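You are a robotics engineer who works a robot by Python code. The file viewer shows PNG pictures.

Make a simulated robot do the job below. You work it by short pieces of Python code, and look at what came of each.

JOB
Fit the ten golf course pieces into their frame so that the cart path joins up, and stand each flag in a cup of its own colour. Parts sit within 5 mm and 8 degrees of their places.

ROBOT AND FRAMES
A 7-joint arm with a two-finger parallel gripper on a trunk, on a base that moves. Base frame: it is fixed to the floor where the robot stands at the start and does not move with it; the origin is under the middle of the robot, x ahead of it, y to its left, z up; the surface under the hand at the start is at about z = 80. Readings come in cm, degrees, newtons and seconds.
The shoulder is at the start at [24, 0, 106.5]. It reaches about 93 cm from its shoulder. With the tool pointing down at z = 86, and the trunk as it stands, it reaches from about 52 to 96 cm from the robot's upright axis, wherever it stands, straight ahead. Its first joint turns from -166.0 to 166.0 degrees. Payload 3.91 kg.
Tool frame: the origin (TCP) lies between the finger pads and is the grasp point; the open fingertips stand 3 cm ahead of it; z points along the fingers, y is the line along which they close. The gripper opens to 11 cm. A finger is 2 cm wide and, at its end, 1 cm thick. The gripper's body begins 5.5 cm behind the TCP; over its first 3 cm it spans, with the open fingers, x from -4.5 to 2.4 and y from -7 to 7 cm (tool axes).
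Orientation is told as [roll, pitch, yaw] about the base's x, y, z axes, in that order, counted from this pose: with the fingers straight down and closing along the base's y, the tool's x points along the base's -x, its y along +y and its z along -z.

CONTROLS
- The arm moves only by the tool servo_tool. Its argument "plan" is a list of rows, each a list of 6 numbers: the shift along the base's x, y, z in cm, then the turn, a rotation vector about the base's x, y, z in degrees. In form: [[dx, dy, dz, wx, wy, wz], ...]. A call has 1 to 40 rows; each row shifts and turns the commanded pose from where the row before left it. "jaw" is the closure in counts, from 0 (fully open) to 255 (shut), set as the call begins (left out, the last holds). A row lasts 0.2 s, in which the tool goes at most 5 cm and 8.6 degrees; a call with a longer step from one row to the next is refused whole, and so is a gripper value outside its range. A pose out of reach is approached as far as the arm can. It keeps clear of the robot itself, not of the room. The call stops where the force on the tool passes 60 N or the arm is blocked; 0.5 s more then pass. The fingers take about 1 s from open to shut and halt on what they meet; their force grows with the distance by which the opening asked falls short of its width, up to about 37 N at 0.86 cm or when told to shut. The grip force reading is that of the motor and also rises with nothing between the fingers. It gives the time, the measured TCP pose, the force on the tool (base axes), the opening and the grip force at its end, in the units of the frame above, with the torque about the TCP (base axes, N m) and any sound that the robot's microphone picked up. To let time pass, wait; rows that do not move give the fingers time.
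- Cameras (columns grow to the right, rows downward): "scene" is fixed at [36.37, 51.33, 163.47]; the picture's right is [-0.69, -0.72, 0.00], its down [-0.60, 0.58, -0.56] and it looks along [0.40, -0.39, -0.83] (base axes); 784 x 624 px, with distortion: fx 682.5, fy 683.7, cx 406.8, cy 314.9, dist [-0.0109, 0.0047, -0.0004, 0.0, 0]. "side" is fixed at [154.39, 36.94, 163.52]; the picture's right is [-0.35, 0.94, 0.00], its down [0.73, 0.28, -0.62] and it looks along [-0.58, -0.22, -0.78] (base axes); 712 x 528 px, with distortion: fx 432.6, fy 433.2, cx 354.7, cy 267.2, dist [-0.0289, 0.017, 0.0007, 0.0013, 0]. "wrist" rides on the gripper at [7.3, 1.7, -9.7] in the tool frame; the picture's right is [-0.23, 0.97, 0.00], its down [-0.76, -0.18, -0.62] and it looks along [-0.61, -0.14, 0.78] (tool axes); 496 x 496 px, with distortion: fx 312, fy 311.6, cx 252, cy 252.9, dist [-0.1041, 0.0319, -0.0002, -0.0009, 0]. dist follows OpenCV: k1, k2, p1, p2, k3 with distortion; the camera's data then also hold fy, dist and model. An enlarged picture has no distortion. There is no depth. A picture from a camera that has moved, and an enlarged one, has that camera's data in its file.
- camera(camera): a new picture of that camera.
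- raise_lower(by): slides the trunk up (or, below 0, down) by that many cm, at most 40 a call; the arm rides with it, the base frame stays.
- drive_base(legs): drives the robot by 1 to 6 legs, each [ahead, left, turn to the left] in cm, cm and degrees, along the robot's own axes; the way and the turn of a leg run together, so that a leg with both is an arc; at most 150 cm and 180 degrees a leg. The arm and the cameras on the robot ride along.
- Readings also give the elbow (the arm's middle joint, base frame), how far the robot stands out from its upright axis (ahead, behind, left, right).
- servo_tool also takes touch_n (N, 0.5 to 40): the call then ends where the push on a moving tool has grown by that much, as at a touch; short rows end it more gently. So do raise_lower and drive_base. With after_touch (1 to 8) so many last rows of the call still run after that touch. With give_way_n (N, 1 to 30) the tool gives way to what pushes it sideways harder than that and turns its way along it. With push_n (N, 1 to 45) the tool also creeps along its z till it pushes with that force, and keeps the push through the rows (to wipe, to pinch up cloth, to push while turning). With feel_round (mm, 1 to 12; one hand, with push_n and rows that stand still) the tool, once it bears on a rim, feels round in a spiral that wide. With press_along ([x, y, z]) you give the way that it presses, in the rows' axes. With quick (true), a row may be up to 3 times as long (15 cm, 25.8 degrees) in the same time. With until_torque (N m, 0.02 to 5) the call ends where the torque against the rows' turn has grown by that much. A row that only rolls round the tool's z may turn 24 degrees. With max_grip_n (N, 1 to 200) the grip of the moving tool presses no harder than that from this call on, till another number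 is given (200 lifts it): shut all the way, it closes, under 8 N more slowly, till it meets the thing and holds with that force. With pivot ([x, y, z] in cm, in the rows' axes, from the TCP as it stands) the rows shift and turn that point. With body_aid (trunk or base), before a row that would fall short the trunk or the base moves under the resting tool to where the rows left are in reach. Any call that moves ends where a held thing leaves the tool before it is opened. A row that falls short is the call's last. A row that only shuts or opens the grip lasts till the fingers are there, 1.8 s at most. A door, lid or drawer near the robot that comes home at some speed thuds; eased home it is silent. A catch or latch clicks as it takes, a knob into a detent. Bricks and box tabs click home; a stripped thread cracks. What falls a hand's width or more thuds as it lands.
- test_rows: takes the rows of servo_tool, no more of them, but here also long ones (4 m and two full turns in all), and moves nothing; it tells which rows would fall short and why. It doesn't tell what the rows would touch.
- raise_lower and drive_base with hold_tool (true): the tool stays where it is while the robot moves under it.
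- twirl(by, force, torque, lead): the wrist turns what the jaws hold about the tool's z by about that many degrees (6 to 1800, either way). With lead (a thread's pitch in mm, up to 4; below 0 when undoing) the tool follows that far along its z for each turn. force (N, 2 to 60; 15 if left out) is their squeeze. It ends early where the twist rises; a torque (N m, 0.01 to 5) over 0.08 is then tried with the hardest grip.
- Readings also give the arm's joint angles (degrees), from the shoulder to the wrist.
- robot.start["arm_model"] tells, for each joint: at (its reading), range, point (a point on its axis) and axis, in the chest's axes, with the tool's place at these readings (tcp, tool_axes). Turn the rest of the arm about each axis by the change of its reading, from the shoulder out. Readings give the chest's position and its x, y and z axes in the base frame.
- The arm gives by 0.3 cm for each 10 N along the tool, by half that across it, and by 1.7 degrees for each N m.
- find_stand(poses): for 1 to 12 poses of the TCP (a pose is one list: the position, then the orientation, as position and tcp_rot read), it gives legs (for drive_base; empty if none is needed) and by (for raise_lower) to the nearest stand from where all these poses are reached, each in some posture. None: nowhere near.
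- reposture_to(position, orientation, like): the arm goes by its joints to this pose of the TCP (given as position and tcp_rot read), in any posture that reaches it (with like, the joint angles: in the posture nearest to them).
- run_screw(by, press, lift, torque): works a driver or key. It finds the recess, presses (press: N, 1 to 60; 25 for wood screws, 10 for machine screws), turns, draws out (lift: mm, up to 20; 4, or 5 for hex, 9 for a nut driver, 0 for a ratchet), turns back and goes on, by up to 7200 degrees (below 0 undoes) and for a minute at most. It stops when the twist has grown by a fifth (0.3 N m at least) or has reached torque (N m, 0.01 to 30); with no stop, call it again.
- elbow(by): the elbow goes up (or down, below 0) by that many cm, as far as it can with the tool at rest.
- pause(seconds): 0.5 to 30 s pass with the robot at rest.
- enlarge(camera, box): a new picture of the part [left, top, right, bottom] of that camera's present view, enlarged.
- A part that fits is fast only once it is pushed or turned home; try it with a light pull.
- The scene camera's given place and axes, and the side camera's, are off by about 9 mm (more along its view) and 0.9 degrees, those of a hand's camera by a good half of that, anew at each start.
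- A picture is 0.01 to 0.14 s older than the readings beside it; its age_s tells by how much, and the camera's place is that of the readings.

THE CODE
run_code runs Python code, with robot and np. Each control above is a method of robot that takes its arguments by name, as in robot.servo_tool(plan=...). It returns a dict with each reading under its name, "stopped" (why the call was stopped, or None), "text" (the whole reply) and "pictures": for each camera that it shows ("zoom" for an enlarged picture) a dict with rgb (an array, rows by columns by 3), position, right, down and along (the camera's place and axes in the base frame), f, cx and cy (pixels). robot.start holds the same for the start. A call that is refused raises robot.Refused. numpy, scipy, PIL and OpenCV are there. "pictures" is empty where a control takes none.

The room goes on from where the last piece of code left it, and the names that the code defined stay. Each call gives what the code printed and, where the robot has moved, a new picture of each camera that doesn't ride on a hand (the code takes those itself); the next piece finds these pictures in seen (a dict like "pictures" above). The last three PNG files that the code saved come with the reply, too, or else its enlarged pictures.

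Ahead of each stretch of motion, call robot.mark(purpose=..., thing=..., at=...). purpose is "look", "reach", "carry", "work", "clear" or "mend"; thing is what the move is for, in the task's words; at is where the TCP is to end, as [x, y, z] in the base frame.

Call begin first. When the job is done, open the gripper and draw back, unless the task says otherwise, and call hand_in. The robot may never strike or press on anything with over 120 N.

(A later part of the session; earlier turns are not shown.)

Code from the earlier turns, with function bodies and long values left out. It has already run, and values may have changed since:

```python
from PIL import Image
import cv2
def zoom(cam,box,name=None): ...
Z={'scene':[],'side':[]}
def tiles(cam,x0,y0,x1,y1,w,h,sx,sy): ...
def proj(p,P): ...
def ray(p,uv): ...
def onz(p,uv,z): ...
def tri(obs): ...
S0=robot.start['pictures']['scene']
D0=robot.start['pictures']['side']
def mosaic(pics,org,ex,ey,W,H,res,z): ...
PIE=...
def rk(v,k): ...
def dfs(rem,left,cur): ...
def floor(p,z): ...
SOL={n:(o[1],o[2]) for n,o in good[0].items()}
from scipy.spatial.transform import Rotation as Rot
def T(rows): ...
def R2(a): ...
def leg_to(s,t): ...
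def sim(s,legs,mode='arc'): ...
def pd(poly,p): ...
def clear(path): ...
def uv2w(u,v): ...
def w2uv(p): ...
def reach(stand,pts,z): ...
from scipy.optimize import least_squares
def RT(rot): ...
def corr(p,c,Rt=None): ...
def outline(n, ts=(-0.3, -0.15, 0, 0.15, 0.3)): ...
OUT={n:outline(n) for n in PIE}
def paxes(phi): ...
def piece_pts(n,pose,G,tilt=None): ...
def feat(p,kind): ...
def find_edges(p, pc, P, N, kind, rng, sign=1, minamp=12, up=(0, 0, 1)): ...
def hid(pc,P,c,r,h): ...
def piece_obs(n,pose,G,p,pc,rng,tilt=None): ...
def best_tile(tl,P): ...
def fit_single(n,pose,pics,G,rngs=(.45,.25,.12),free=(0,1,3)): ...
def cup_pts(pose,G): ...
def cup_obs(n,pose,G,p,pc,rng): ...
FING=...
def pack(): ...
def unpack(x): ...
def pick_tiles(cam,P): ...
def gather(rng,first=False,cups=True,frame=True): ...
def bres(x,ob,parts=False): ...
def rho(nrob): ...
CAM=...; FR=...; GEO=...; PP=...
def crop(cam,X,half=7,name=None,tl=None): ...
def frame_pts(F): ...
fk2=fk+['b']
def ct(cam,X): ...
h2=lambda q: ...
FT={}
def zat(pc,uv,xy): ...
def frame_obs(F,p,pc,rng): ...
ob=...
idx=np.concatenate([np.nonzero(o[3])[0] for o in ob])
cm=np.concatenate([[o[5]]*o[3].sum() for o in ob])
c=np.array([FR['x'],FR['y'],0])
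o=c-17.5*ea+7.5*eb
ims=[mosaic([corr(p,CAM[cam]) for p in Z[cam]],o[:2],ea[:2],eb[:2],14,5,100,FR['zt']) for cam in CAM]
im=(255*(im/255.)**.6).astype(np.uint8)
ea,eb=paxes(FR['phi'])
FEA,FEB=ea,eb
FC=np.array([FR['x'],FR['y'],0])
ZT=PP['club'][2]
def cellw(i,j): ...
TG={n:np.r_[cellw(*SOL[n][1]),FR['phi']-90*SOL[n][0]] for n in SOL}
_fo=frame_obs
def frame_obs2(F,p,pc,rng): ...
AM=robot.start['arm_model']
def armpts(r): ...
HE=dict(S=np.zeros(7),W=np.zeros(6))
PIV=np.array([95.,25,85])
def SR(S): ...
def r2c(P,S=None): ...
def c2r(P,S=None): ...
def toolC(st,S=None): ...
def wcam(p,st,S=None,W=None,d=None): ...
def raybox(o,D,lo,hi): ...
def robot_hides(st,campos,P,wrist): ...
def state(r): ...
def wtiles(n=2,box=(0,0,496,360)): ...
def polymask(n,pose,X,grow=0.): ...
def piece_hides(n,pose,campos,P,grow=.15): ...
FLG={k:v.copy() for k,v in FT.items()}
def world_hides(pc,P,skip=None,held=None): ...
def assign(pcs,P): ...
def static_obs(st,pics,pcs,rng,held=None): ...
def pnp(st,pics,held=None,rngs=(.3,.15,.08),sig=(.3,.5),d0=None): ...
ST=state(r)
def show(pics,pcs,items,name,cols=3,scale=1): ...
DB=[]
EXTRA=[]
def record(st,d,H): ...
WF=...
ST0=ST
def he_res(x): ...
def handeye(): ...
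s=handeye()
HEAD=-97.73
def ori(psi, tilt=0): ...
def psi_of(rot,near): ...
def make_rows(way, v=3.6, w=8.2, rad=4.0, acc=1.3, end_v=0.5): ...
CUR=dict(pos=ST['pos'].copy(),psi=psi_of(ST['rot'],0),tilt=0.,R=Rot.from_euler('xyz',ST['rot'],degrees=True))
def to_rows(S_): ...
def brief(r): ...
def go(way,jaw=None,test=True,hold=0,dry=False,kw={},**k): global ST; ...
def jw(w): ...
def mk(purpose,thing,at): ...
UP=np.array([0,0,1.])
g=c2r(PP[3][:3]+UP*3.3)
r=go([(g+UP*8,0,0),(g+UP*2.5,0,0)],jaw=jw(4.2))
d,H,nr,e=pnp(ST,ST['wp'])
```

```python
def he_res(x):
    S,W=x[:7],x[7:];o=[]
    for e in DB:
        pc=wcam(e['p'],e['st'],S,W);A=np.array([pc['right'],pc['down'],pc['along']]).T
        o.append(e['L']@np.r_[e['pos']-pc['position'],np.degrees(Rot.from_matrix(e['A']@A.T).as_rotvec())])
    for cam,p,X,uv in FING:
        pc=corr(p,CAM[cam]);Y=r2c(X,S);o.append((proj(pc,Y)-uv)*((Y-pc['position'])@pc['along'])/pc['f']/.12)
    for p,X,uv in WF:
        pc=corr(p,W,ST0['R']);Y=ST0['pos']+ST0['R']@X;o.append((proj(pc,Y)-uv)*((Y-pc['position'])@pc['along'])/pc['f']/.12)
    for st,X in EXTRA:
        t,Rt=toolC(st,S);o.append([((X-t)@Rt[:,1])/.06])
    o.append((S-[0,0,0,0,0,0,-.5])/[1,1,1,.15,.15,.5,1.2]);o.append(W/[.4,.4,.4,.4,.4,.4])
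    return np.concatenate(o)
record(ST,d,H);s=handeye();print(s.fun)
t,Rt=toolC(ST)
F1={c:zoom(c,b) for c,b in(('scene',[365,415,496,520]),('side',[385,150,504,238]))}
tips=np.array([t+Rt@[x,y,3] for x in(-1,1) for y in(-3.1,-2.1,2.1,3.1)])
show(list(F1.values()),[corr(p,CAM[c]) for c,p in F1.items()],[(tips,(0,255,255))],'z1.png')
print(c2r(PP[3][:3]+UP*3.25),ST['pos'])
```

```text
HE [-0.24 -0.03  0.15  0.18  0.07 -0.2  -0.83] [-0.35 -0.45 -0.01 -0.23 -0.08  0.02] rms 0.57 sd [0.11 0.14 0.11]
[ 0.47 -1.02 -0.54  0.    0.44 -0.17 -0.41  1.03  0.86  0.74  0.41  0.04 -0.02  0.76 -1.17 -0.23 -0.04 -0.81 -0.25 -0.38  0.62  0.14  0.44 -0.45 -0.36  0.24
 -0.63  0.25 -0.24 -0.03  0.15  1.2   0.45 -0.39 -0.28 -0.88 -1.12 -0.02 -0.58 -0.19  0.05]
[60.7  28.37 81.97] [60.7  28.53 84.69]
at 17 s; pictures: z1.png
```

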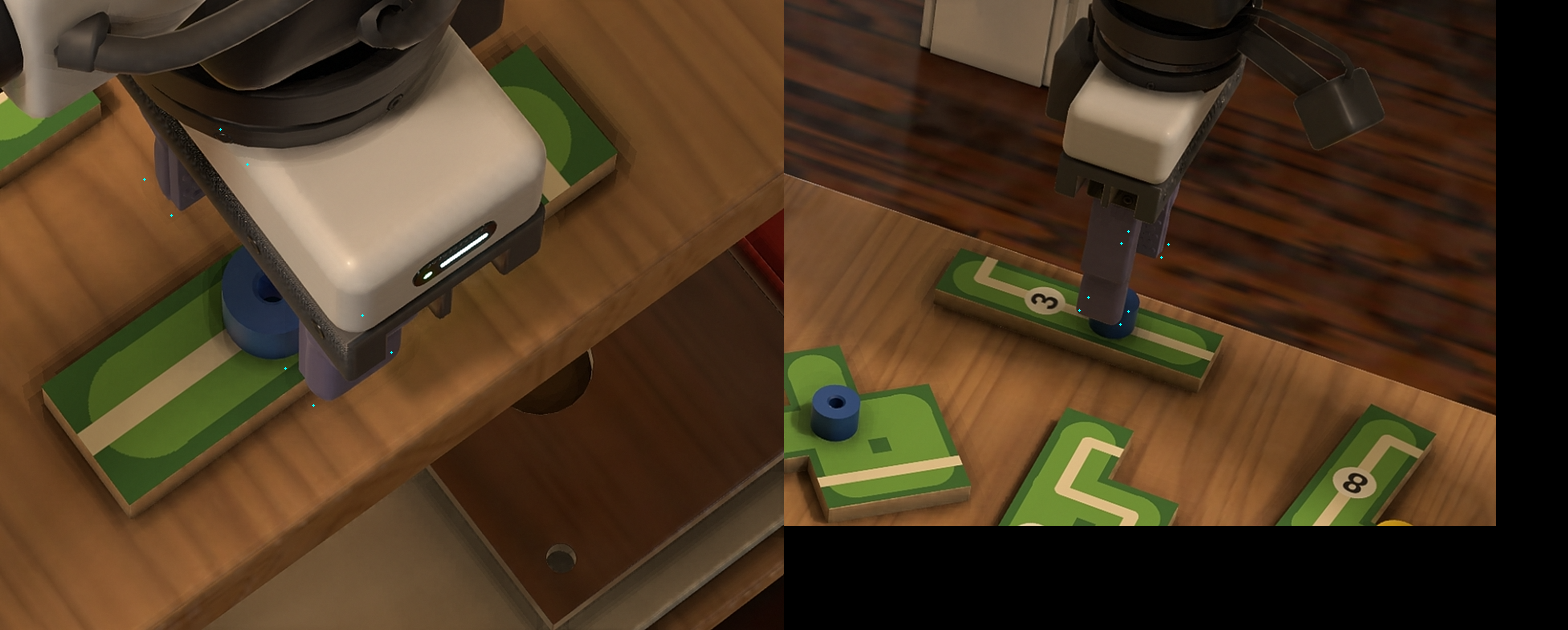

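```python
def fzoom(cam,X,wpx=None):
    p0=corr(S0 if cam=='scene' else D0,CAM[cam]);q=proj(p0,np.asarray(X[:3]));H_,W_=p0['rgb'].shape[:2]
    w=wpx or(150 if cam=='scene' else 118);h=int(w*H_/W_)
    x=int(np.clip(q[0]-w/2,0,W_-w));y=int(np.clip(q[1]-h/2,0,H_-h))
    return zoom(cam,[x,y,x+w,y+h])
def centroid(n,pose):
    c=np.mean(np.array(PIE[n]['c'])-PIE[n]['cup'],0)*GEO['p'];ea,eb=paxes(pose[3]);return np.asarray(pose[:3])+c[0]*ea+c[1]*eb
def look(n=None,pose=None):
    ST['wp']=wtiles()
    X=centroid(n,pose) if n is not None else toolC(ST)[0]-3*UP
    ST['fp']={c:fzoom(c,X) for c in CAM}
def fit_held(n,pose0,rngs=(.35,.18,.09),sig=(.1,.15),img='z1.png',rec=True):
    st=ST;x=np.r_[np.asarray(pose0,float)[:4],0,0,np.zeros(6)];x00=x.copy();sg=np.r_[1,1,.5,3,2,2,np.repeat(sig,3)]
    base=[wcam(p,st) for p in st['wp']];fc={c:corr(p,CAM[c]) for c,p in st['fp'].items()}
    for rng in rngs:
        pcs=[corr(b,x[6:]) for b in base];held=(n,x[:4]);sob=static_obs(st,st['wp'],pcs,rng,held)
        P,_=piece_pts(n,x[:4],GEO,x[4:6]);hob=[]
        bt=best_tile(pcs,P);vis=(bt.max(0)>10)&~robot_hides(st,pcs[0]['position'],P,True)&~world_hides(pcs[0],P,n,held);b=bt.argmax(0)
        for i in set(b[vis]):
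            q,nn,ok,sc=piece_obs(n,x[:4],GEO,st['wp'][i],pcs[i],rng,x[4:6]);hob.append((i,q,nn,ok&vis&(b==i),sc))
        for c,pc in fc.items():
            q,nn,ok,sc=piece_obs(n,x[:4],GEO,st['fp'][c],pc,rng,x[4:6])
            hob.append((c,q,nn,ok&~robot_hides(st,pc['position'],P,False)&~world_hides(pc,P,n,held),sc))
        nh=sum(o[3].sum() for o in hob);ns=sum(len(o[1]) for o in sob);sd=max(.025,rng/5)
        def res(x):
            pc=dict(enumerate(corr(b,x[6:]) for b in base));pc.update(fc);P,_=piece_pts(n,x[:4],GEO,x[4:6])
            return np.concatenate([(((proj(pc[i],P)-q)*nn).sum(1)*sc)[ok]/sd for i,q,nn,ok,sc in hob]+[((proj(pc[i],X)-q)*nn).sum(1)*sc/sd for i,X,q,nn,sc,_ in sob]+[(x-x00)/sg])
        s=least_squares(res,x,loss=rho(nh+ns));x=s.x
    cov=np.linalg.inv(s.jac.T@s.jac);k=0;txt={}
    for i,q,nn,ok,sc in hob:
        key=i if isinstance(i,str) else 'wrist';txt.setdefault(key,[]).extend(np.abs(s.fun[k:k+ok.sum()])*sd);k+=ok.sum()
    print(' held',n,x[:4],'tilt',x[4:6],'d',x[6:],'sd',np.sqrt(np.diag(cov))[:4].round(3),{k:(len(v),round(float(np.median(v)),3)) for k,v in txt.items() if len(v)},'static',ns,round(float(np.median(np.abs(s.fun[nh:nh+ns])))*sd,3) if ns else '')
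    if rec:
        J=s.jac[:nh+ns];Hh=J.T@J;Hh[:6,:6]+=np.diag(1/sg[:6]**2);H=Hh[6:,6:]-Hh[6:,:6]@np.linalg.solve(Hh[:6,:6],Hh[:6,6:]);record(st,x[6:],H)
    P,_=piece_pts(n,x[:4],GEO,x[4:6]);pcs=[corr(b,x[6:]) for b in base]
    if img:
        it=[(P,(255,0,255))]+([(np.concatenate([o[1] for o in sob]),(0,255,255))] if sob else [])
        if 'full' not in st: st['full']=zoom('wrist',[0,0,496,400])
        show([st['full']]+list(st['fp'].values()),[wcam(st['full'],st,d=x[6:])]+list(fc.values()),it,img,cols=3,scale=.8)
    st['d']=x[6:];return x[:4],x[4:6]
def grasp_pose(n): return c2r(PP[n][:3]+UP*3.25)
g=grasp_pose(3)
r=go([(g,0,0)],v=1.2)
r=robot.servo_tool(plan=[[0.]*6],jaw=255);ST=state(r);brief(r)
look(3,PP[3]);HP,HT=fit_held(3,PP[3]);print(HP-PP[3])
t,Rt=toolC(ST);print('cup in tool',(HP[:3]-t)@Rt)
```

```text
t 18.3 pos [60.72, 28.36, 81.87] rot [-0.1, 0.1, -98.0] F [0.0, 0.0, -0.2] gap 4.18 grip 0.1 q [90.0, 86.7, -92.2, 88.9, 86.7, -87.9, -1.0] elb [70.08, 63.4, 103.83] trunk 10.2   
    ["joints allow a turn about the tool's z of: [170.0, -170.0]"]
   err [ 0.02 -0.01 -0.1 ] [ 0.11  0.09 -0.27]
t 19.0 pos [60.71, 28.36, 81.9] rot [-0.1, 0.1, -97.6] F [-0.5, 0.4, 1.0] gap 2.09 grip 37.2 q [90.0, 86.7, -92.1, 89.0, 86.7, -87.9, -1.4] elb [70.08, 63.4, 103.83] trunk 10.2   
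    ['mean force: [-0.03, 0.14, 0.1]', "joints allow a turn about the tool's z of: [170.0, -170.0]"]
 held 3 [ 60.76  28.43  78.94 172.49] tilt [ 0.03 -0.21] d [-0.03 -0.08 -0.14  0.09 -0.01 -0.07] sd [0.01 0.01 0.01 0.08] {'wrist': (32, 0.003), 'scene': (23, 0.002), 'side': (60, 0.002)} static 38 0.015
[-0.   -0.01  0.   -0.4 ]
cup in tool [-0.02  0.    3.18]
at 19 s; pictures: scene, side, z1.png
```

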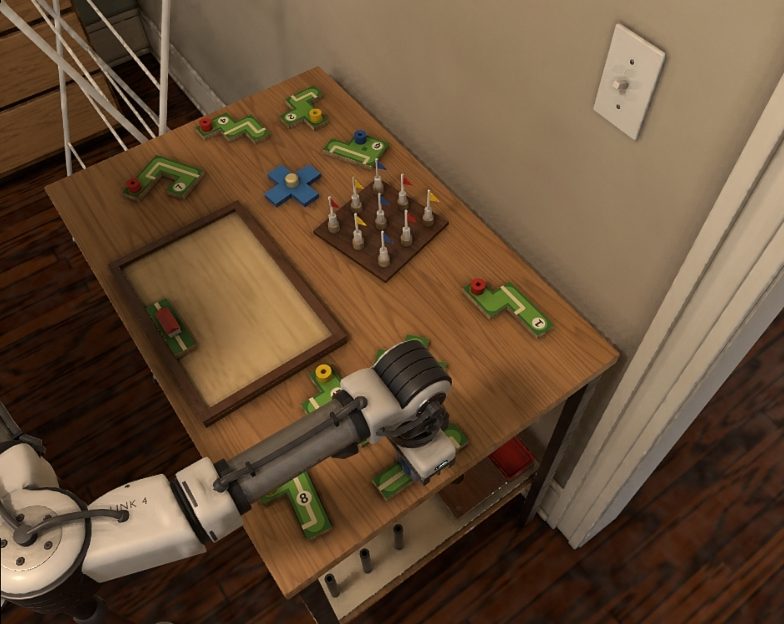

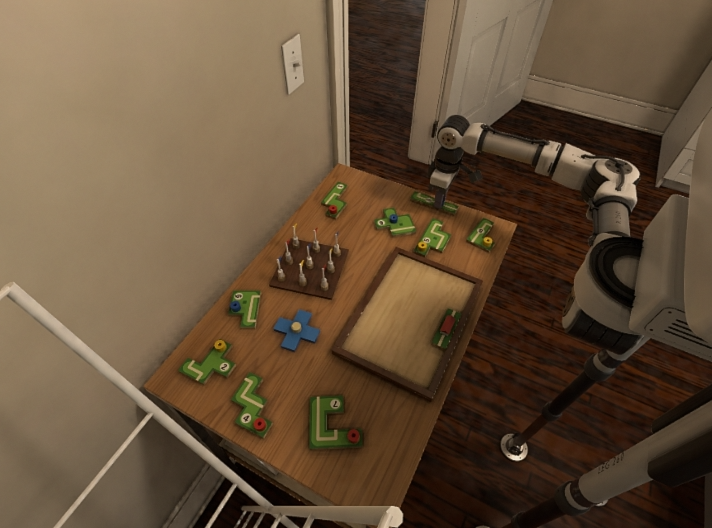

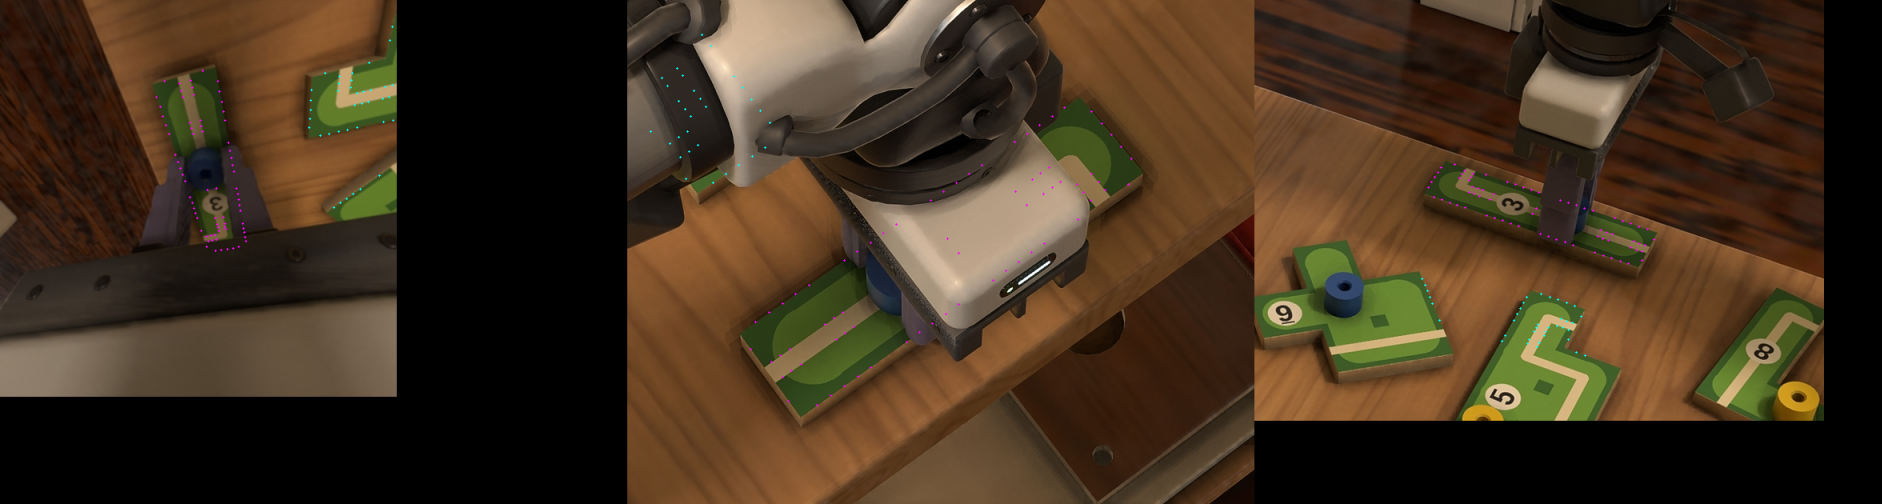

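```python
def wrap(a): return (a+180)%360-180
def tcp_for(held,target,dpsi=None):
    # commanded TCP pose that takes the held piece from pose held to pose target
    dp=wrap(target[3]-held[3])
    if dpsi is not None: dp+=360*np.round((dpsi-dp)/360)
    off=CUR['pos']-c2r(held[:3])
    return c2r(target[:3])+Rot.from_euler('z',dp,degrees=True).apply(off),CUR['psi']+dp
def ferr(n,ps):
    d=ps[:3]-TG[n][:3];return np.array([d@FEA,d@FEB,d[2],wrap(ps[3]-TG[n][3])])
def aim(n,du=0,dv=0,dz=0): return TG[n]+np.r_[du*FEA+dv*FEB+dz*UP,0]
def inhand():
    t,Rt=toolC(ST);return (HP[:3]-t)@Rt,wrap(HP[3]-ST['rot'][2])
def predict(ih):
    t,Rt=toolC(ST);return np.r_[t+Rt@ih[0],ih[1]+ST['rot'][2]]
def addcup(): EXTRA.append((dict(pos=ST['pos'],R=ST['R']),HP[:3]+UP*.8))
addcup();IH=inhand()
p,a=tcp_for(HP,aim(3,0,0,1.5))
mk('carry','golf course piece 3',p-UP*1.5)
s0=CUR['pos'].copy()
r=go([(s0+UP*5.5,CUR['psi'],0),(np.r_[p[:2],s0[2]+5.5],a,0),(p,a,0)],rad=2.5)
pr=predict(IH);look(3,pr);HP,HT=fit_held(3,pr);print('pred',ferr(3,pr),'meas',ferr(3,HP));addcup();handeye();print(IH,inhand())
```

```text
t 23.5 pos [112.85, 27.5, 84.84] rot [0.1, -0.2, -98.1] F [-0.2, 0.5, -0.6] gap 2.09 grip 37.0 q [47.3, 88.6, -92.1, 133.4, 87.4, -89.3, 86.3] elb [78.05, 38.54, 105.83] trunk 10.2   
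    ["joints allow a turn about the tool's z of: [80.0, -250.0]"]
   err [-0.14  0.07  0.09] [-0.21 -0.07 -0.15]
 held 3 [ 112.72   27.39   81.75 -188.05] tilt [-0.18 -0.49] d [ 0.13 -0.04 -0.09 -0.01  0.   -0.03] sd [0.02 0.01 0.04 0.1 ] {'wrist': (33, 0.005), 'side': (29, 0.002)} static 31 0.001
pred [ 0.15  0.04  1.66 -0.28] meas [-0.1   0.09  1.61 -0.31]
HE [-0.11 -0.07  0.07  0.12  0.07 -0.23 -0.46] [-0.41 -0.47  0.03 -0.21  0.01  0.01] rms 0.6 sd [0.04 0.07 0.08]
(array([-0.02,  0.  ,  3.18]), np.float64(-89.91261901966374)) (array([0.05, 0.05, 3.15]), np.float64(-89.94695587423223))
at 23 s; pictures: scene, side, z1.png
```

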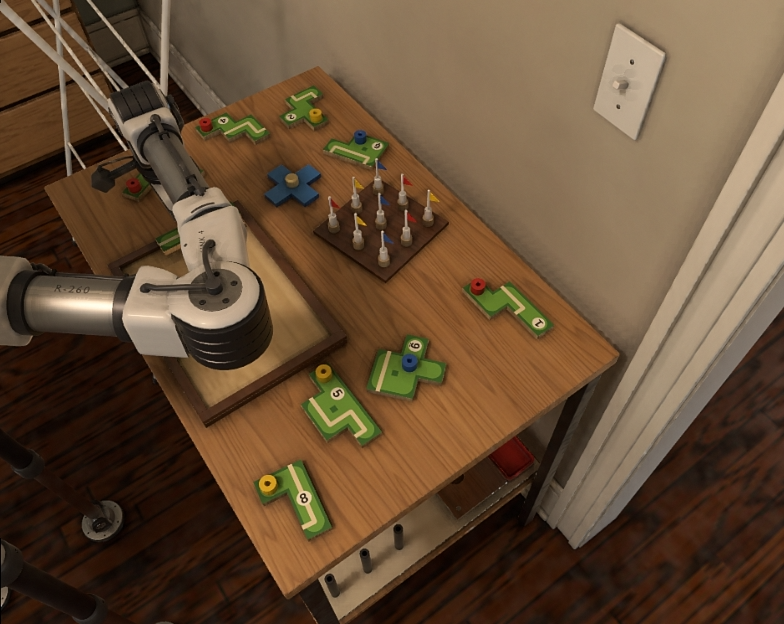

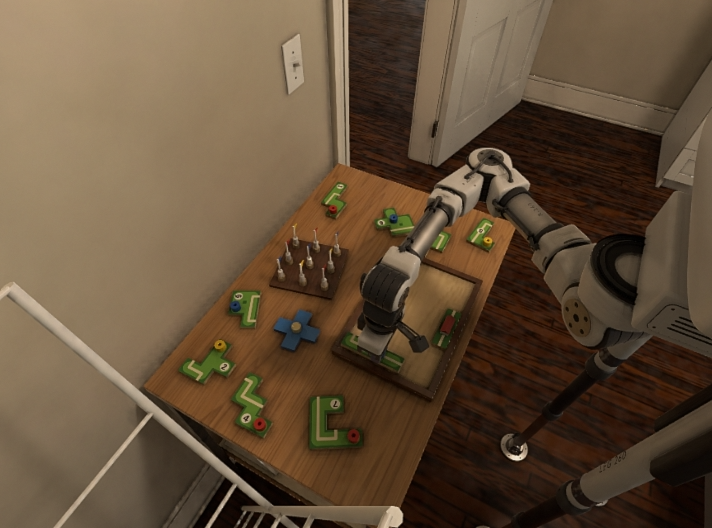

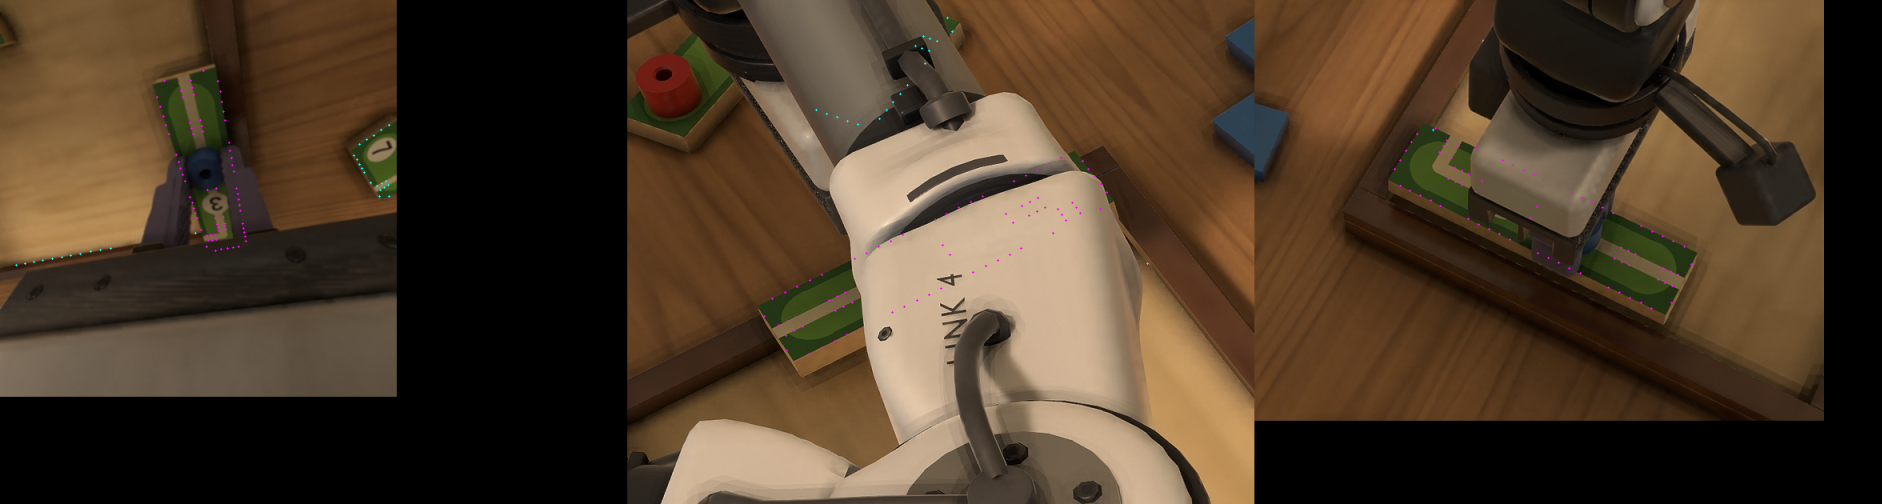

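```python
def robot_hides(st,campos,P,wrist):
    t,Rt=toolC(st);o=(campos-t)@Rt;D=(P-campos)@Rt;g=st['gap']/2
    m=raybox(o,D,[-1.25,g-.1,-5.5],[1.25,g+1.7,.9])|raybox(o,D,[-1.25,-g-1.7,-5.5],[1.25,-g+.1,.9])
    m|=raybox(o,D,[-1.1,g-.1,0],[1.1,g+1.1,3.05])|raybox(o,D,[-1.1,-g-1.1,0],[1.1,-g+.1,3.05])
    m|=raybox(o,D,[-2.5,-6.8,-9.5],[2.5,6.8,-5.45])
    if not wrist:
        m|=raybox(o,D,[-4.5,-3,-20],[3.5,3,-7])|raybox(o,D,[6.5,.3,-13],[10,3.3,-9])
        A=r2c(st['arm']);ts=np.linspace(0,1,80)[None,:,None];X=P[:,None,:]+ts*(campos-P)[:,None,:]*.7
        for a,b,rad in[(A[0],A[1],6),(A[1],A[3],4),(A[3],A[4],4),(A[4],A[5],3),(A[5],A[6],4),(A[3],A[3]+.01,5.5)]:
            s=np.clip(((X-a)@(b-a))/((b-a)@(b-a)),0,1);m|=(np.linalg.norm(X-a-s[...,None]*(b-a),axis=2)<rad).any(1)
    return m
def move_held(n,target,rows=2,kw={},remeasure=True,img='z1.png',hold=0):
    global HP,HT,ST
    p,a=tcp_for(HP,target);s0=np.r_[CUR['pos'],CUR['psi'],CUR['tilt']];s1=np.r_[p,a,CUR['tilt']]
    S_=np.array([s0+(s1-s0)*(k+1)/rows for k in range(rows)])
    return run_abs(n,S_,kw,remeasure,img,hold)
def run_abs(n,S_,kw={},remeasure=True,img='z1.png',hold=0):
    global HP,HT,ST
    ih=inhand();r=robot.servo_tool(plan=to_rows(S_)+[[0.]*6]*hold,**kw);ST=state(r);brief(r)
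    if r['stopped']: CUR.update(pos=ST['pos'].copy(),psi=psi_of(ST['rot'],S_[-1,3]),R=Rot.from_euler('xyz',ST['rot'],degrees=True))
    else: CUR.update(pos=S_[-1,:3].copy(),psi=S_[-1,3],tilt=S_[-1,4],R=ori(S_[-1,3],S_[-1,4]))
    HP=predict(ih)
    if remeasure:
        pr=HP;look(n,pr);HP,HT=fit_held(n,pr,img=img);print('pred',ferr(n,pr),'meas',ferr(n,HP))
    return r
HP,HT=fit_held(3,HP,rec=False,img=None);print(ferr(3,HP))
r=move_held(3,aim(3,0.02,0.02,1.05))
```

```text
held 3 [ 112.72   27.39   81.75 -188.09] tilt [-0.08 -0.38] d [-0.03  0.02 -0.   -0.03  0.03 -0.04] sd [0.01 0.01 0.01 0.07] {'wrist': (37, 0.004), 'scene': (19, 0.003), 'side': (43, 0.002)} static 32 0.002
[-0.1   0.1   1.61 -0.36]
t 24.2 pos [112.82, 27.37, 84.15] rot [0.1, -0.2, -97.6] F [0.0, -0.5, 0.2] gap 2.09 grip 37.0 q [47.3, 88.1, -93.0, 133.2, 86.4, -89.0, 85.5] elb [78.29, 38.55, 105.52] trunk 10.2   
    ["joints allow a turn about the tool's z of: [80.0, -250.0]"]
 held 3 [ 112.63   27.32   81.16 -187.47] tilt [-0.27 -0.26] d [-0.04 -0.01  0.08  0.01  0.03  0.04] sd [0.01 0.01 0.01 0.07] {'wrist': (36, 0.002), 'scene': (18, 0.002), 'side': (45, 0.002)} static 15 0.002
pred [-0.09 -0.03  0.93  0.14] meas [-0.02  0.02  1.02  0.26]
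at 24 s; pictures: scene, side, z1.png
```

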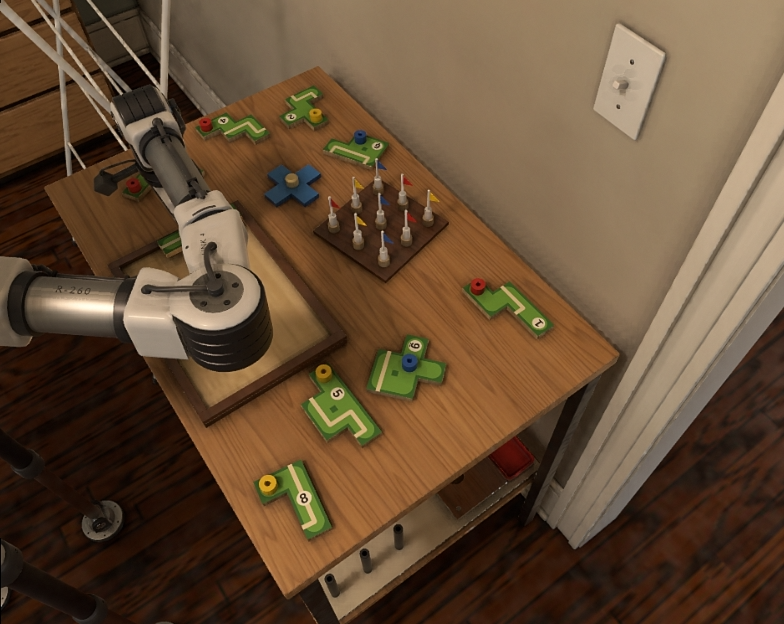

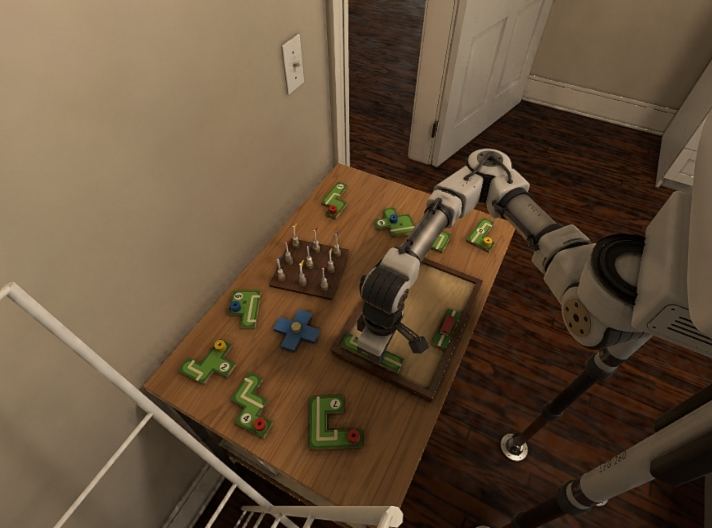

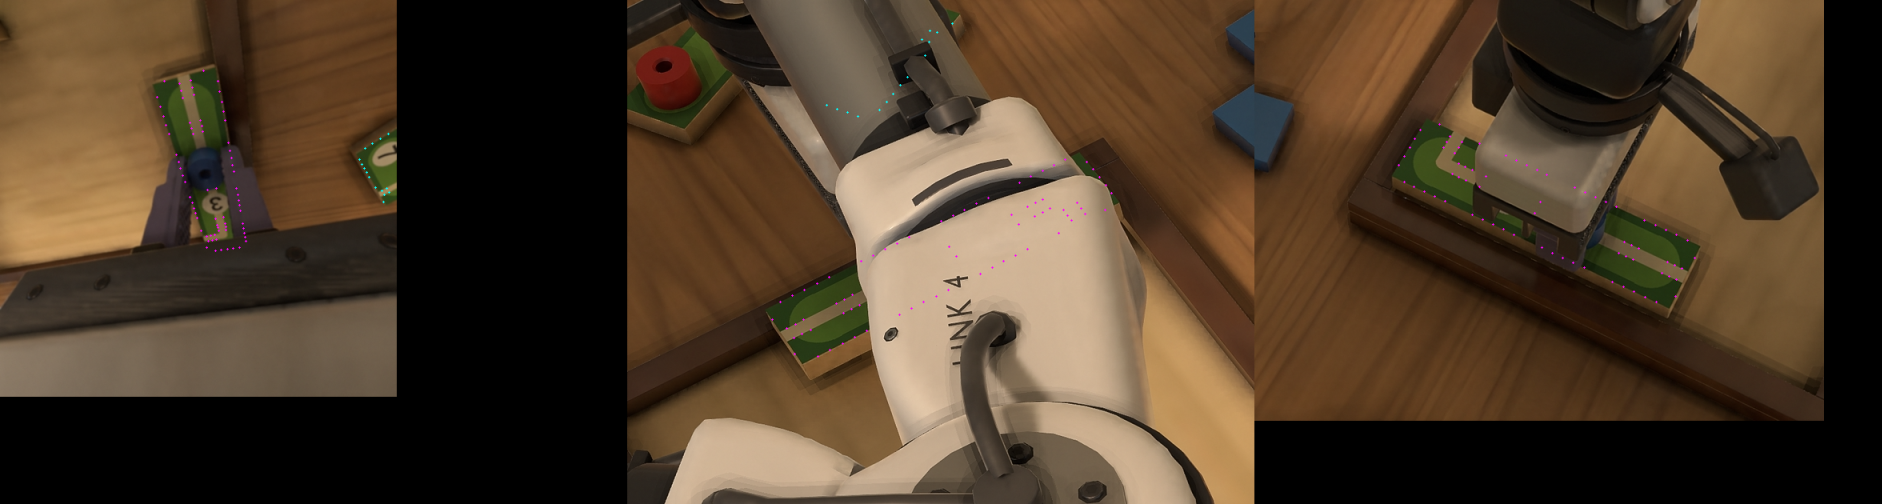

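```python
def seat(n,entry,final,yawk=.5,touch=8,zend=-.06):
    e=ferr(n,HP);yo=e[3]*(1-yawk);S_=[]
    zs=np.linspace(e[2],zend,6)[1:]
    for k,z in enumerate(zs):
        f=np.clip((.6-z)/.5,0,1);uv=np.array(entry)*(1-f)+np.array(final)*f
        p,a=tcp_for(HP,aim(n,uv[0],uv[1],z)+[0,0,0,yo]);S_.append(np.r_[p,a,CUR['tilt']])
    return run_abs(n,np.array(S_),kw=dict(touch_n=touch))
r=seat(3,(0.01,0.02),(-.05,-.07))
```

```text
t 25.5 pos [112.9, 27.39, 83.26] rot [0.1, -0.1, -97.7] F [-0.1, -1.3, 2.3] gap 2.09 grip 37.4 q [47.2, 87.3, -94.5, 132.9, 84.9, -88.5, 85.5] elb [78.49, 38.45, 104.8] trunk 10.2   
    ["joints allow a turn about the tool's z of: [90.0, -250.0]"]
 held 3 [ 112.67   27.26   80.13 -187.63] tilt [-0.09 -0.35] d [ 0.07  0.12  0.06  0.03  0.01 -0.  ] sd [0.01 0.01 0.01 0.07] {'wrist': (37, 0.002), 'scene': (19, 0.006), 'side': (46, 0.002)} static 9 0.002
pred [-0.1   0.05  0.14  0.16] meas [-0.06 -0.04 -0.    0.1 ]
at 26 s; pictures: scene, side, z1.png
```

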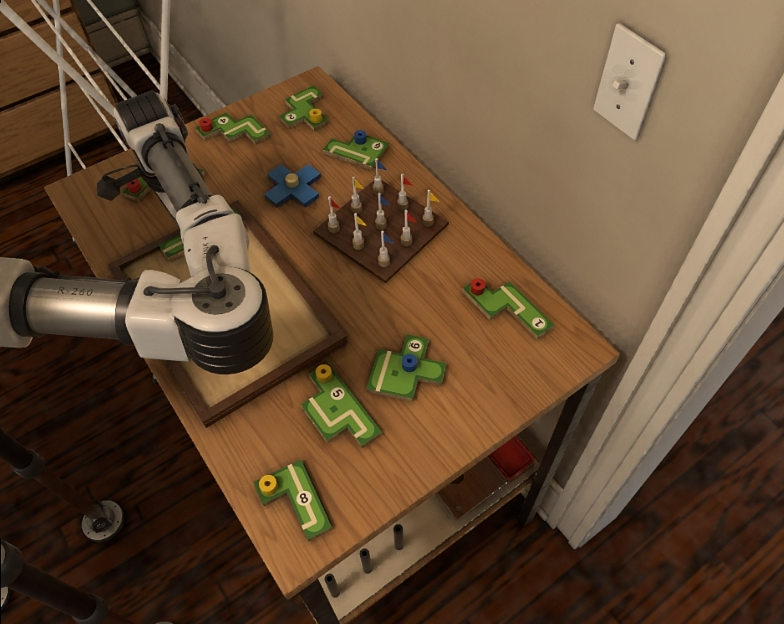

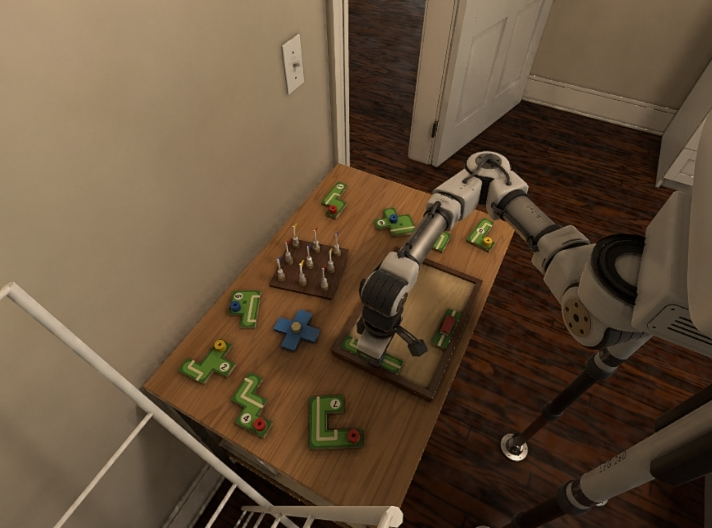

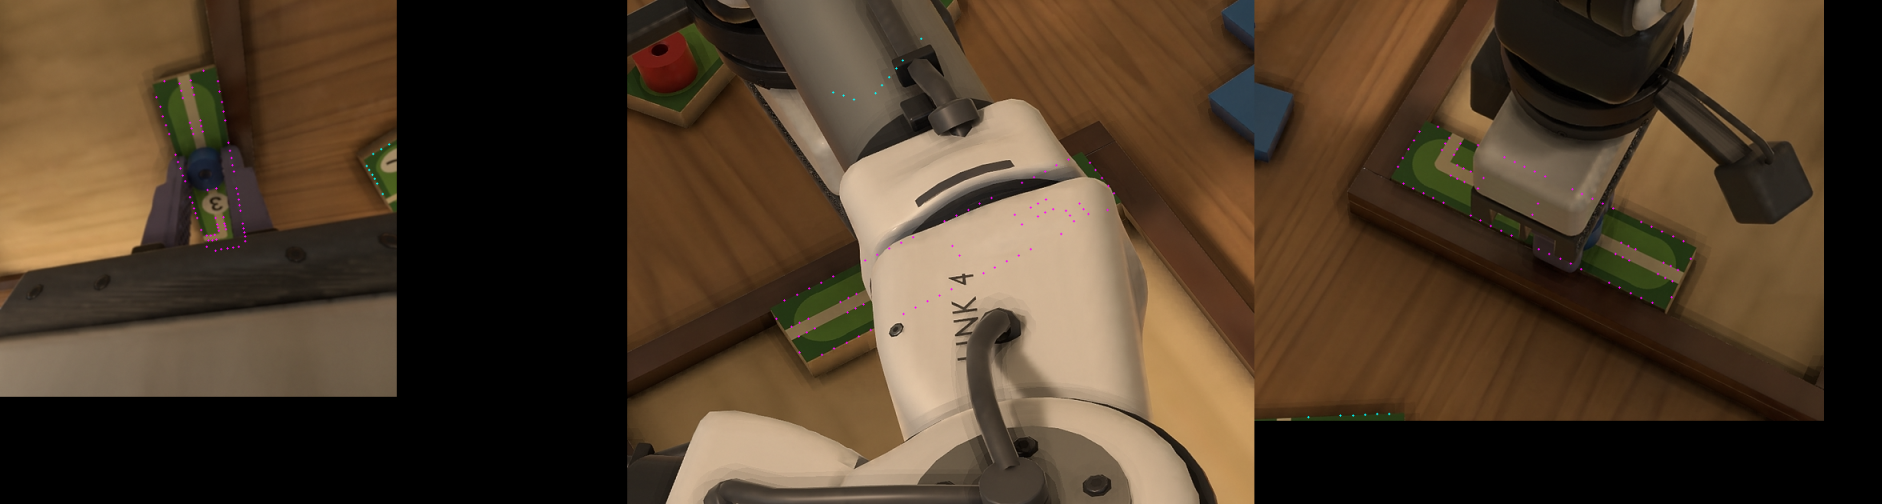

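```python
PP[3]=HP.copy();PP[3][2]=ZT
A1=zoom('scene',[560,10,720,150],'z1.png');B1=zoom('side',[240,20,360,110],'z2.png')
B2=zoom('side',[0,270,420,528]);A2=zoom('scene',[0,0,240,200])
Image.fromarray(np.hstack([A2['rgb'][:526],B2['rgb'][:526]])).save('z3.png')
```

```text
at 26 s; pictures: z1.png, z2.png, z3.png
```

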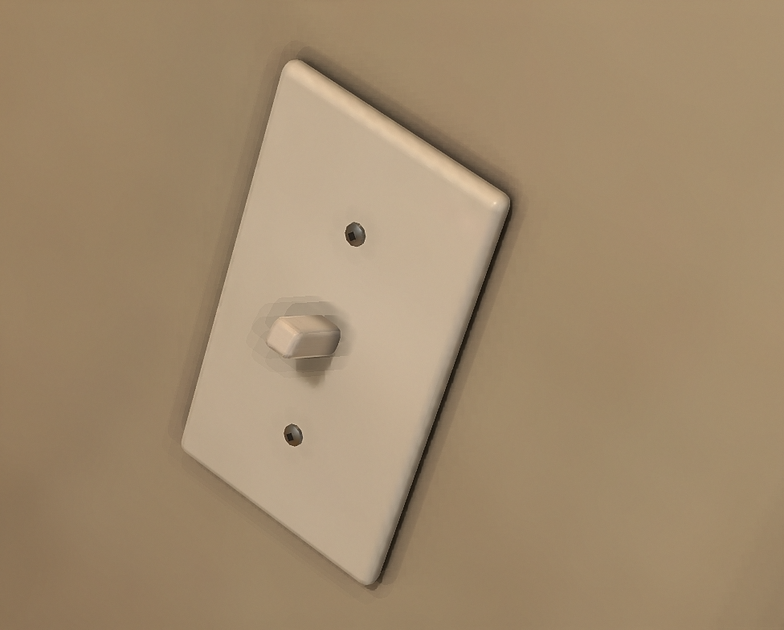

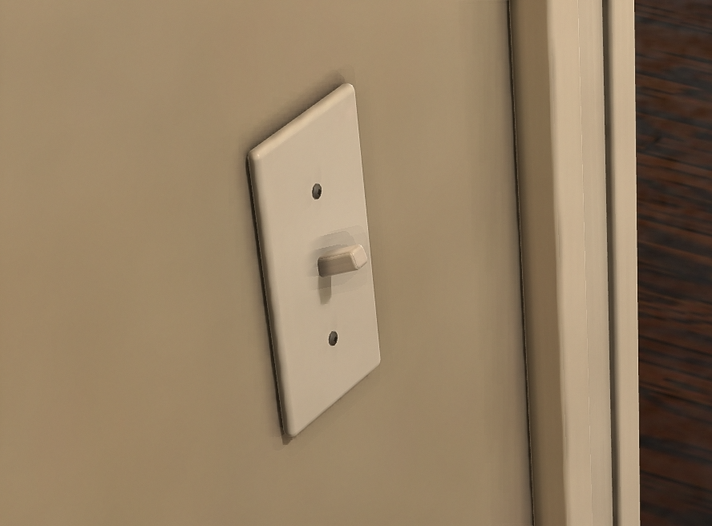

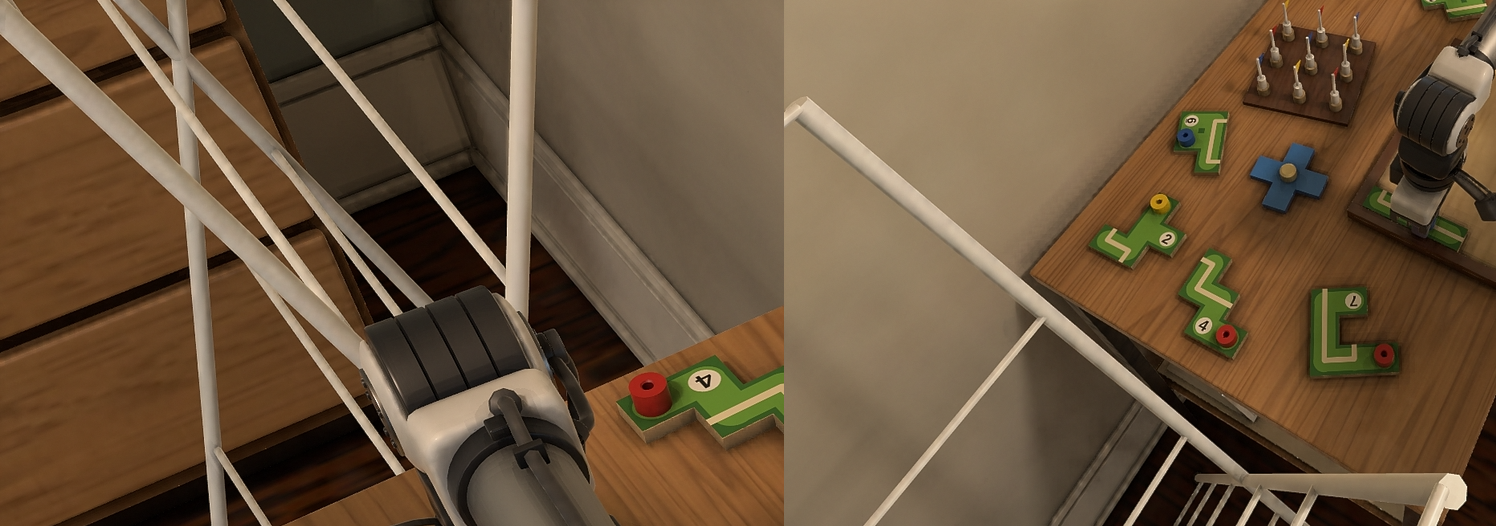

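```python
cs=lambda p:corr(p,CAM['scene']);cd=lambda p:corr(p,CAM['side'])
def tuv(X): d=np.asarray(X)-FC;return np.stack([d@FEA,d@FEB,np.asarray(X)[...,2]],-1)   # frame-centred table coordinates
for a,b in[((355,234),(317,191)),((293,435),(333,338))]:
    X,e=tri([(cs(A1),a),(cd(B1),b)]);print('switch',tuv(X),e)
X,e=tri([(cs(A2),(514,290)),(cd(B2),(262,311))]);print('rack',tuv(X),e);ur=tuv(X)[0]
def onu(pc,uv,u):
    d=ray(pc,uv);t=(u-(pc['position']-FC)@FEA)/(d@FEA);return pc['position']+t*d
for uv in[(19,105),(459,478),(665,490)]:print(tuv(onu(cd(B2),uv,ur)))
for uv in[(8,10),(360,350),(524,0),(518,300)]:print(tuv(onu(cs(A2),uv,ur)))
for a,b in[((620,356),(339,163)),((288,597),(518,223)),((319,67),(145,386))]:print('table',tuv(tri([(cs(S0),a),(cd(D0),b)])[0]))
for n in PP:print(n,tuv(PP[n][:3]),'->',tuv(TG[n][:3]) if n in TG else '',round(wrap(TG[n][3]-PP[n][3]),1) if n in TG else '')
for k in FT:print(k,tuv(FT[k]))
```

```text
switch [ 27.39 -45.16 117.76] [array([-0.5,  0.7]), array([-0.1, -0.5])]
switch [ 27.39 -45.16 111.78] [array([-0.2,  0.4]), array([-0. , -0.3])]
rack [-44.48 -19.63  89.77] [array([  92.9, -134.7]), array([87.5, 39.6])]
[-44.48 -47.64 113.31]
[-44.48 -18.78  23.35]
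[-44.48  13.37 111.73]
[-44.48   5.33 107.73]
[-44.48  -2.75  84.33]
[-44.48 -17.81  99.8 ]
[-44.48 -12.07  83.36]
table [ 41.98 -42.6   77.64]
table [42.17 13.84 77.84]
table [-41.48 -42.66  77.61]
1 [ 21.01 -32.7   78.94] -> [-3.39  5.08 80.14] 179.7
2 [-27.17 -33.39  78.94] -> [-10.16  -1.69  80.14] 88.0
3 [-13.61  -1.73  80.14] -> [-13.54  -1.69  80.14] -0.1
4 [-37.   -15.78  78.94] -> [-3.39 -1.69 80.14] 88.1
5 [19.93 -5.63 78.94] -> [-6.77 -8.46 80.14] -0.3
6 [-17.39 -36.79  78.94] -> [ 6.77 -1.69 80.14] 152.1
7 [-30.44   1.16  78.94] -> [ 6.77 -8.46 80.14] -120.6
8 [29.48  8.71 78.94] -> [10.16  1.69 80.14] -81.4
9 [ 25.64 -16.39  78.94] -> [ 6.77  5.08 80.14] 49.8
0 [-15.43 -21.31  78.94] -> [ 0.    1.69 80.14] -9.1
club [-0.    8.47 80.14] ->  
('b', 0) [ -5.14 -32.24  86.22]
('b', 1) [  0.18 -33.54  86.24]
('b', 2) [  5.5  -34.82  86.25]
('m', 0) [ -3.84 -26.92  86.26]
('m', 1) [  1.46 -28.23  86.24]
('m', 2) [  6.79 -29.53  86.24]
('f', 0) [ -2.56 -21.59  86.25]
('f', 1) [  2.77 -22.91  86.23]
('f', 2) [  8.09 -24.2   86.24]
at 26 s; pictures: none, as the robot has not moved
```

```python
def line2(pa_,a1,a2,pb_,b1,b2):
    n=np.cross(ray(pa_,a1),ray(pa_,a2));out=[]
    for b in(b1,b2):
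        d=ray(pb_,b);out.append(pb_['position']+d*((pa_['position']-pb_['position'])@n)/(d@n))
    return out
L1=line2(cs(A2),(524,0),(518,300),cd(B2),(19,105),(459,478));L2=line2(cs(A2),(8,10),(360,350),cd(B2),(665,490),(459,478))
print([tuv(x) for x in L1],[tuv(x) for x in L2])
WALLV=-45.6
def boxpts(lo,hi,step=1.):
    g=[np.linspace(a,b,max(2,int(np.ceil((b-a)/step))+1)) for a,b in zip(lo,hi)]
    P=np.stack(np.meshgrid(*g,indexing='ij'),-1).reshape(-1,3)
    return P[((P==lo)|(P==hi)).any(1)]
def hand_pts(gap):
    g=gap/2;f=np.r_[boxpts([-1,g,.7],[1,g+1,3],.5),boxpts([-1.25,g,-5.5],[1.25,g+1.6,.7],.6)]
    return np.r_[f,f*[1,-1,1]],np.r_[boxpts([-4.5,-7,-8.5],[2.4,7,-5.5],1.2),boxpts([-5,-5,-26],[5,5,-8.5],2.5),boxpts([5.5,-.5,-14],[11,4,-8],1.5)]
def segd(P,a,b):
    s=np.clip(((P-a)@(b-a))/((b-a)@(b-a)),0,1);return np.linalg.norm(P-a-s[:,None]*(b-a),axis=1)
def cyld(P,c,r,z0,z1):
    a=np.hypot(P[:,0]-c[0],P[:,1]-c[1])-r;b=np.maximum(z0-P[:,2],P[:,2]-z1)
    return np.where((a>0)&(b>0),np.hypot(a,b),np.maximum(a,b))
PEN={k:FR['phi']+13.7 for k in FT}   # pennant headings
def obst(P,skip=()):
    Q=tuv(P);o={'wall':Q[:,1]-WALLV,'rack':np.minimum(segd(P,*L1),segd(P,*L2))-1.2}
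    o['switch']=np.linalg.norm(np.maximum(np.abs(Q-[27.4,-44.5,114.8])-[3.6,1.5,6],0),axis=1)
    o['house']=np.linalg.norm(np.maximum(np.abs(Q-[0,8.47,80])-[2.2,1.15,2.6],0),axis=1)
    for k,X in FLG.items():
        if ('flag',k) in skip:continue
        e=paxes(PEN[k])[0];o['flag',k]=np.minimum.reduce([cyld(P,X,.2,70,X[2]),cyld(P,X,.6,70,X[2]-4.25),segd(P,X-UP*.4,X-UP*1.07+e*2.25)-.1,segd(P,X-UP*1.8,X-UP*1.07+e*2.25)-.1])
    for k,X in FT.items(): o['socket',k]=cyld(P,X,.92,70,79.9)
    for n,ps in PP.items():
        if n not in skip and n!='club':o['cup',n]=cyld(P,ps,1.1,70,ps[2]+1.5)
    return o
def check(S_,gap,held=None,skip=(),top=4,flag=None):
    # S_: absolute robot-frame samples; held: (n,pose) at the CUR pose
    S_=np.r_[[np.r_[CUR['pos'],CUR['psi'],CUR['tilt']]],S_];S_=np.concatenate([np.linspace(a,b,4)[1:] for a,b in zip(S_,S_[1:])])
    fp,bp=hand_pts(gap);parts={'fing':fp,'body':bp};D_=np.diag([-1.,1,-1]);R0=CUR['R'].as_matrix()@D_
    if held:
        X=piece_pts(held[0],held[1],GEO)[0];X=X[OUT[held[0]][:,4]==0];X=np.r_[X,X-UP];parts['piece']=(c2r(X)-CUR['pos'])@R0
    if flag is not None: parts['flag']=(c2r(flag)-CUR['pos'])@R0
    best={}
    for i,s in enumerate(S_):
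        Rt=ori(s[3],s[4]).as_matrix()@D_
        for nm,X in parts.items():
            for k,d in obst(r2c(s[:3]+X@Rt.T),skip).items():
                if d.min()<best.get((nm,k),(1e9,))[0]:best[nm,k]=(round(float(d.min()),2),i//3)
    b=sorted(best.items(),key=lambda t:t[1][0]);print('  clear',b[:top]);return b[0][1][0]
def tp(u,v,z): return c2r(FC+u*FEA+v*FEB+z*UP)
g=grasp_pose(1);s0=CUR['pos'].copy()
way=[(s0+UP*5,CUR['psi'],0),(tp(10,-14,89),0,0),(g+UP*5.5,0,0),(g,0,0)]
S_=go(way,dry=True,rad=[2.5,10,2.5]);check(S_,4.2,skip=(1,3))
```

```text
[array([-47.13, -29.11, 128.54]), array([-47.32,  -8.32,  68.77])] [array([-47.58,  13.42, 130.07]), array([-47.05,  -9.31,  64.47])]
19 every row is in reach
  clear [(('fing', ('flag', ('f', 2))), (1.99, 12)), (('body', 'switch'), (5.29, 16)), (('body', ('flag', ('m', 2))), (5.53, 18)), (('fing', ('flag', ('m', 2))), (5.58, 13))]
at 26 s; pictures: scene, side
```

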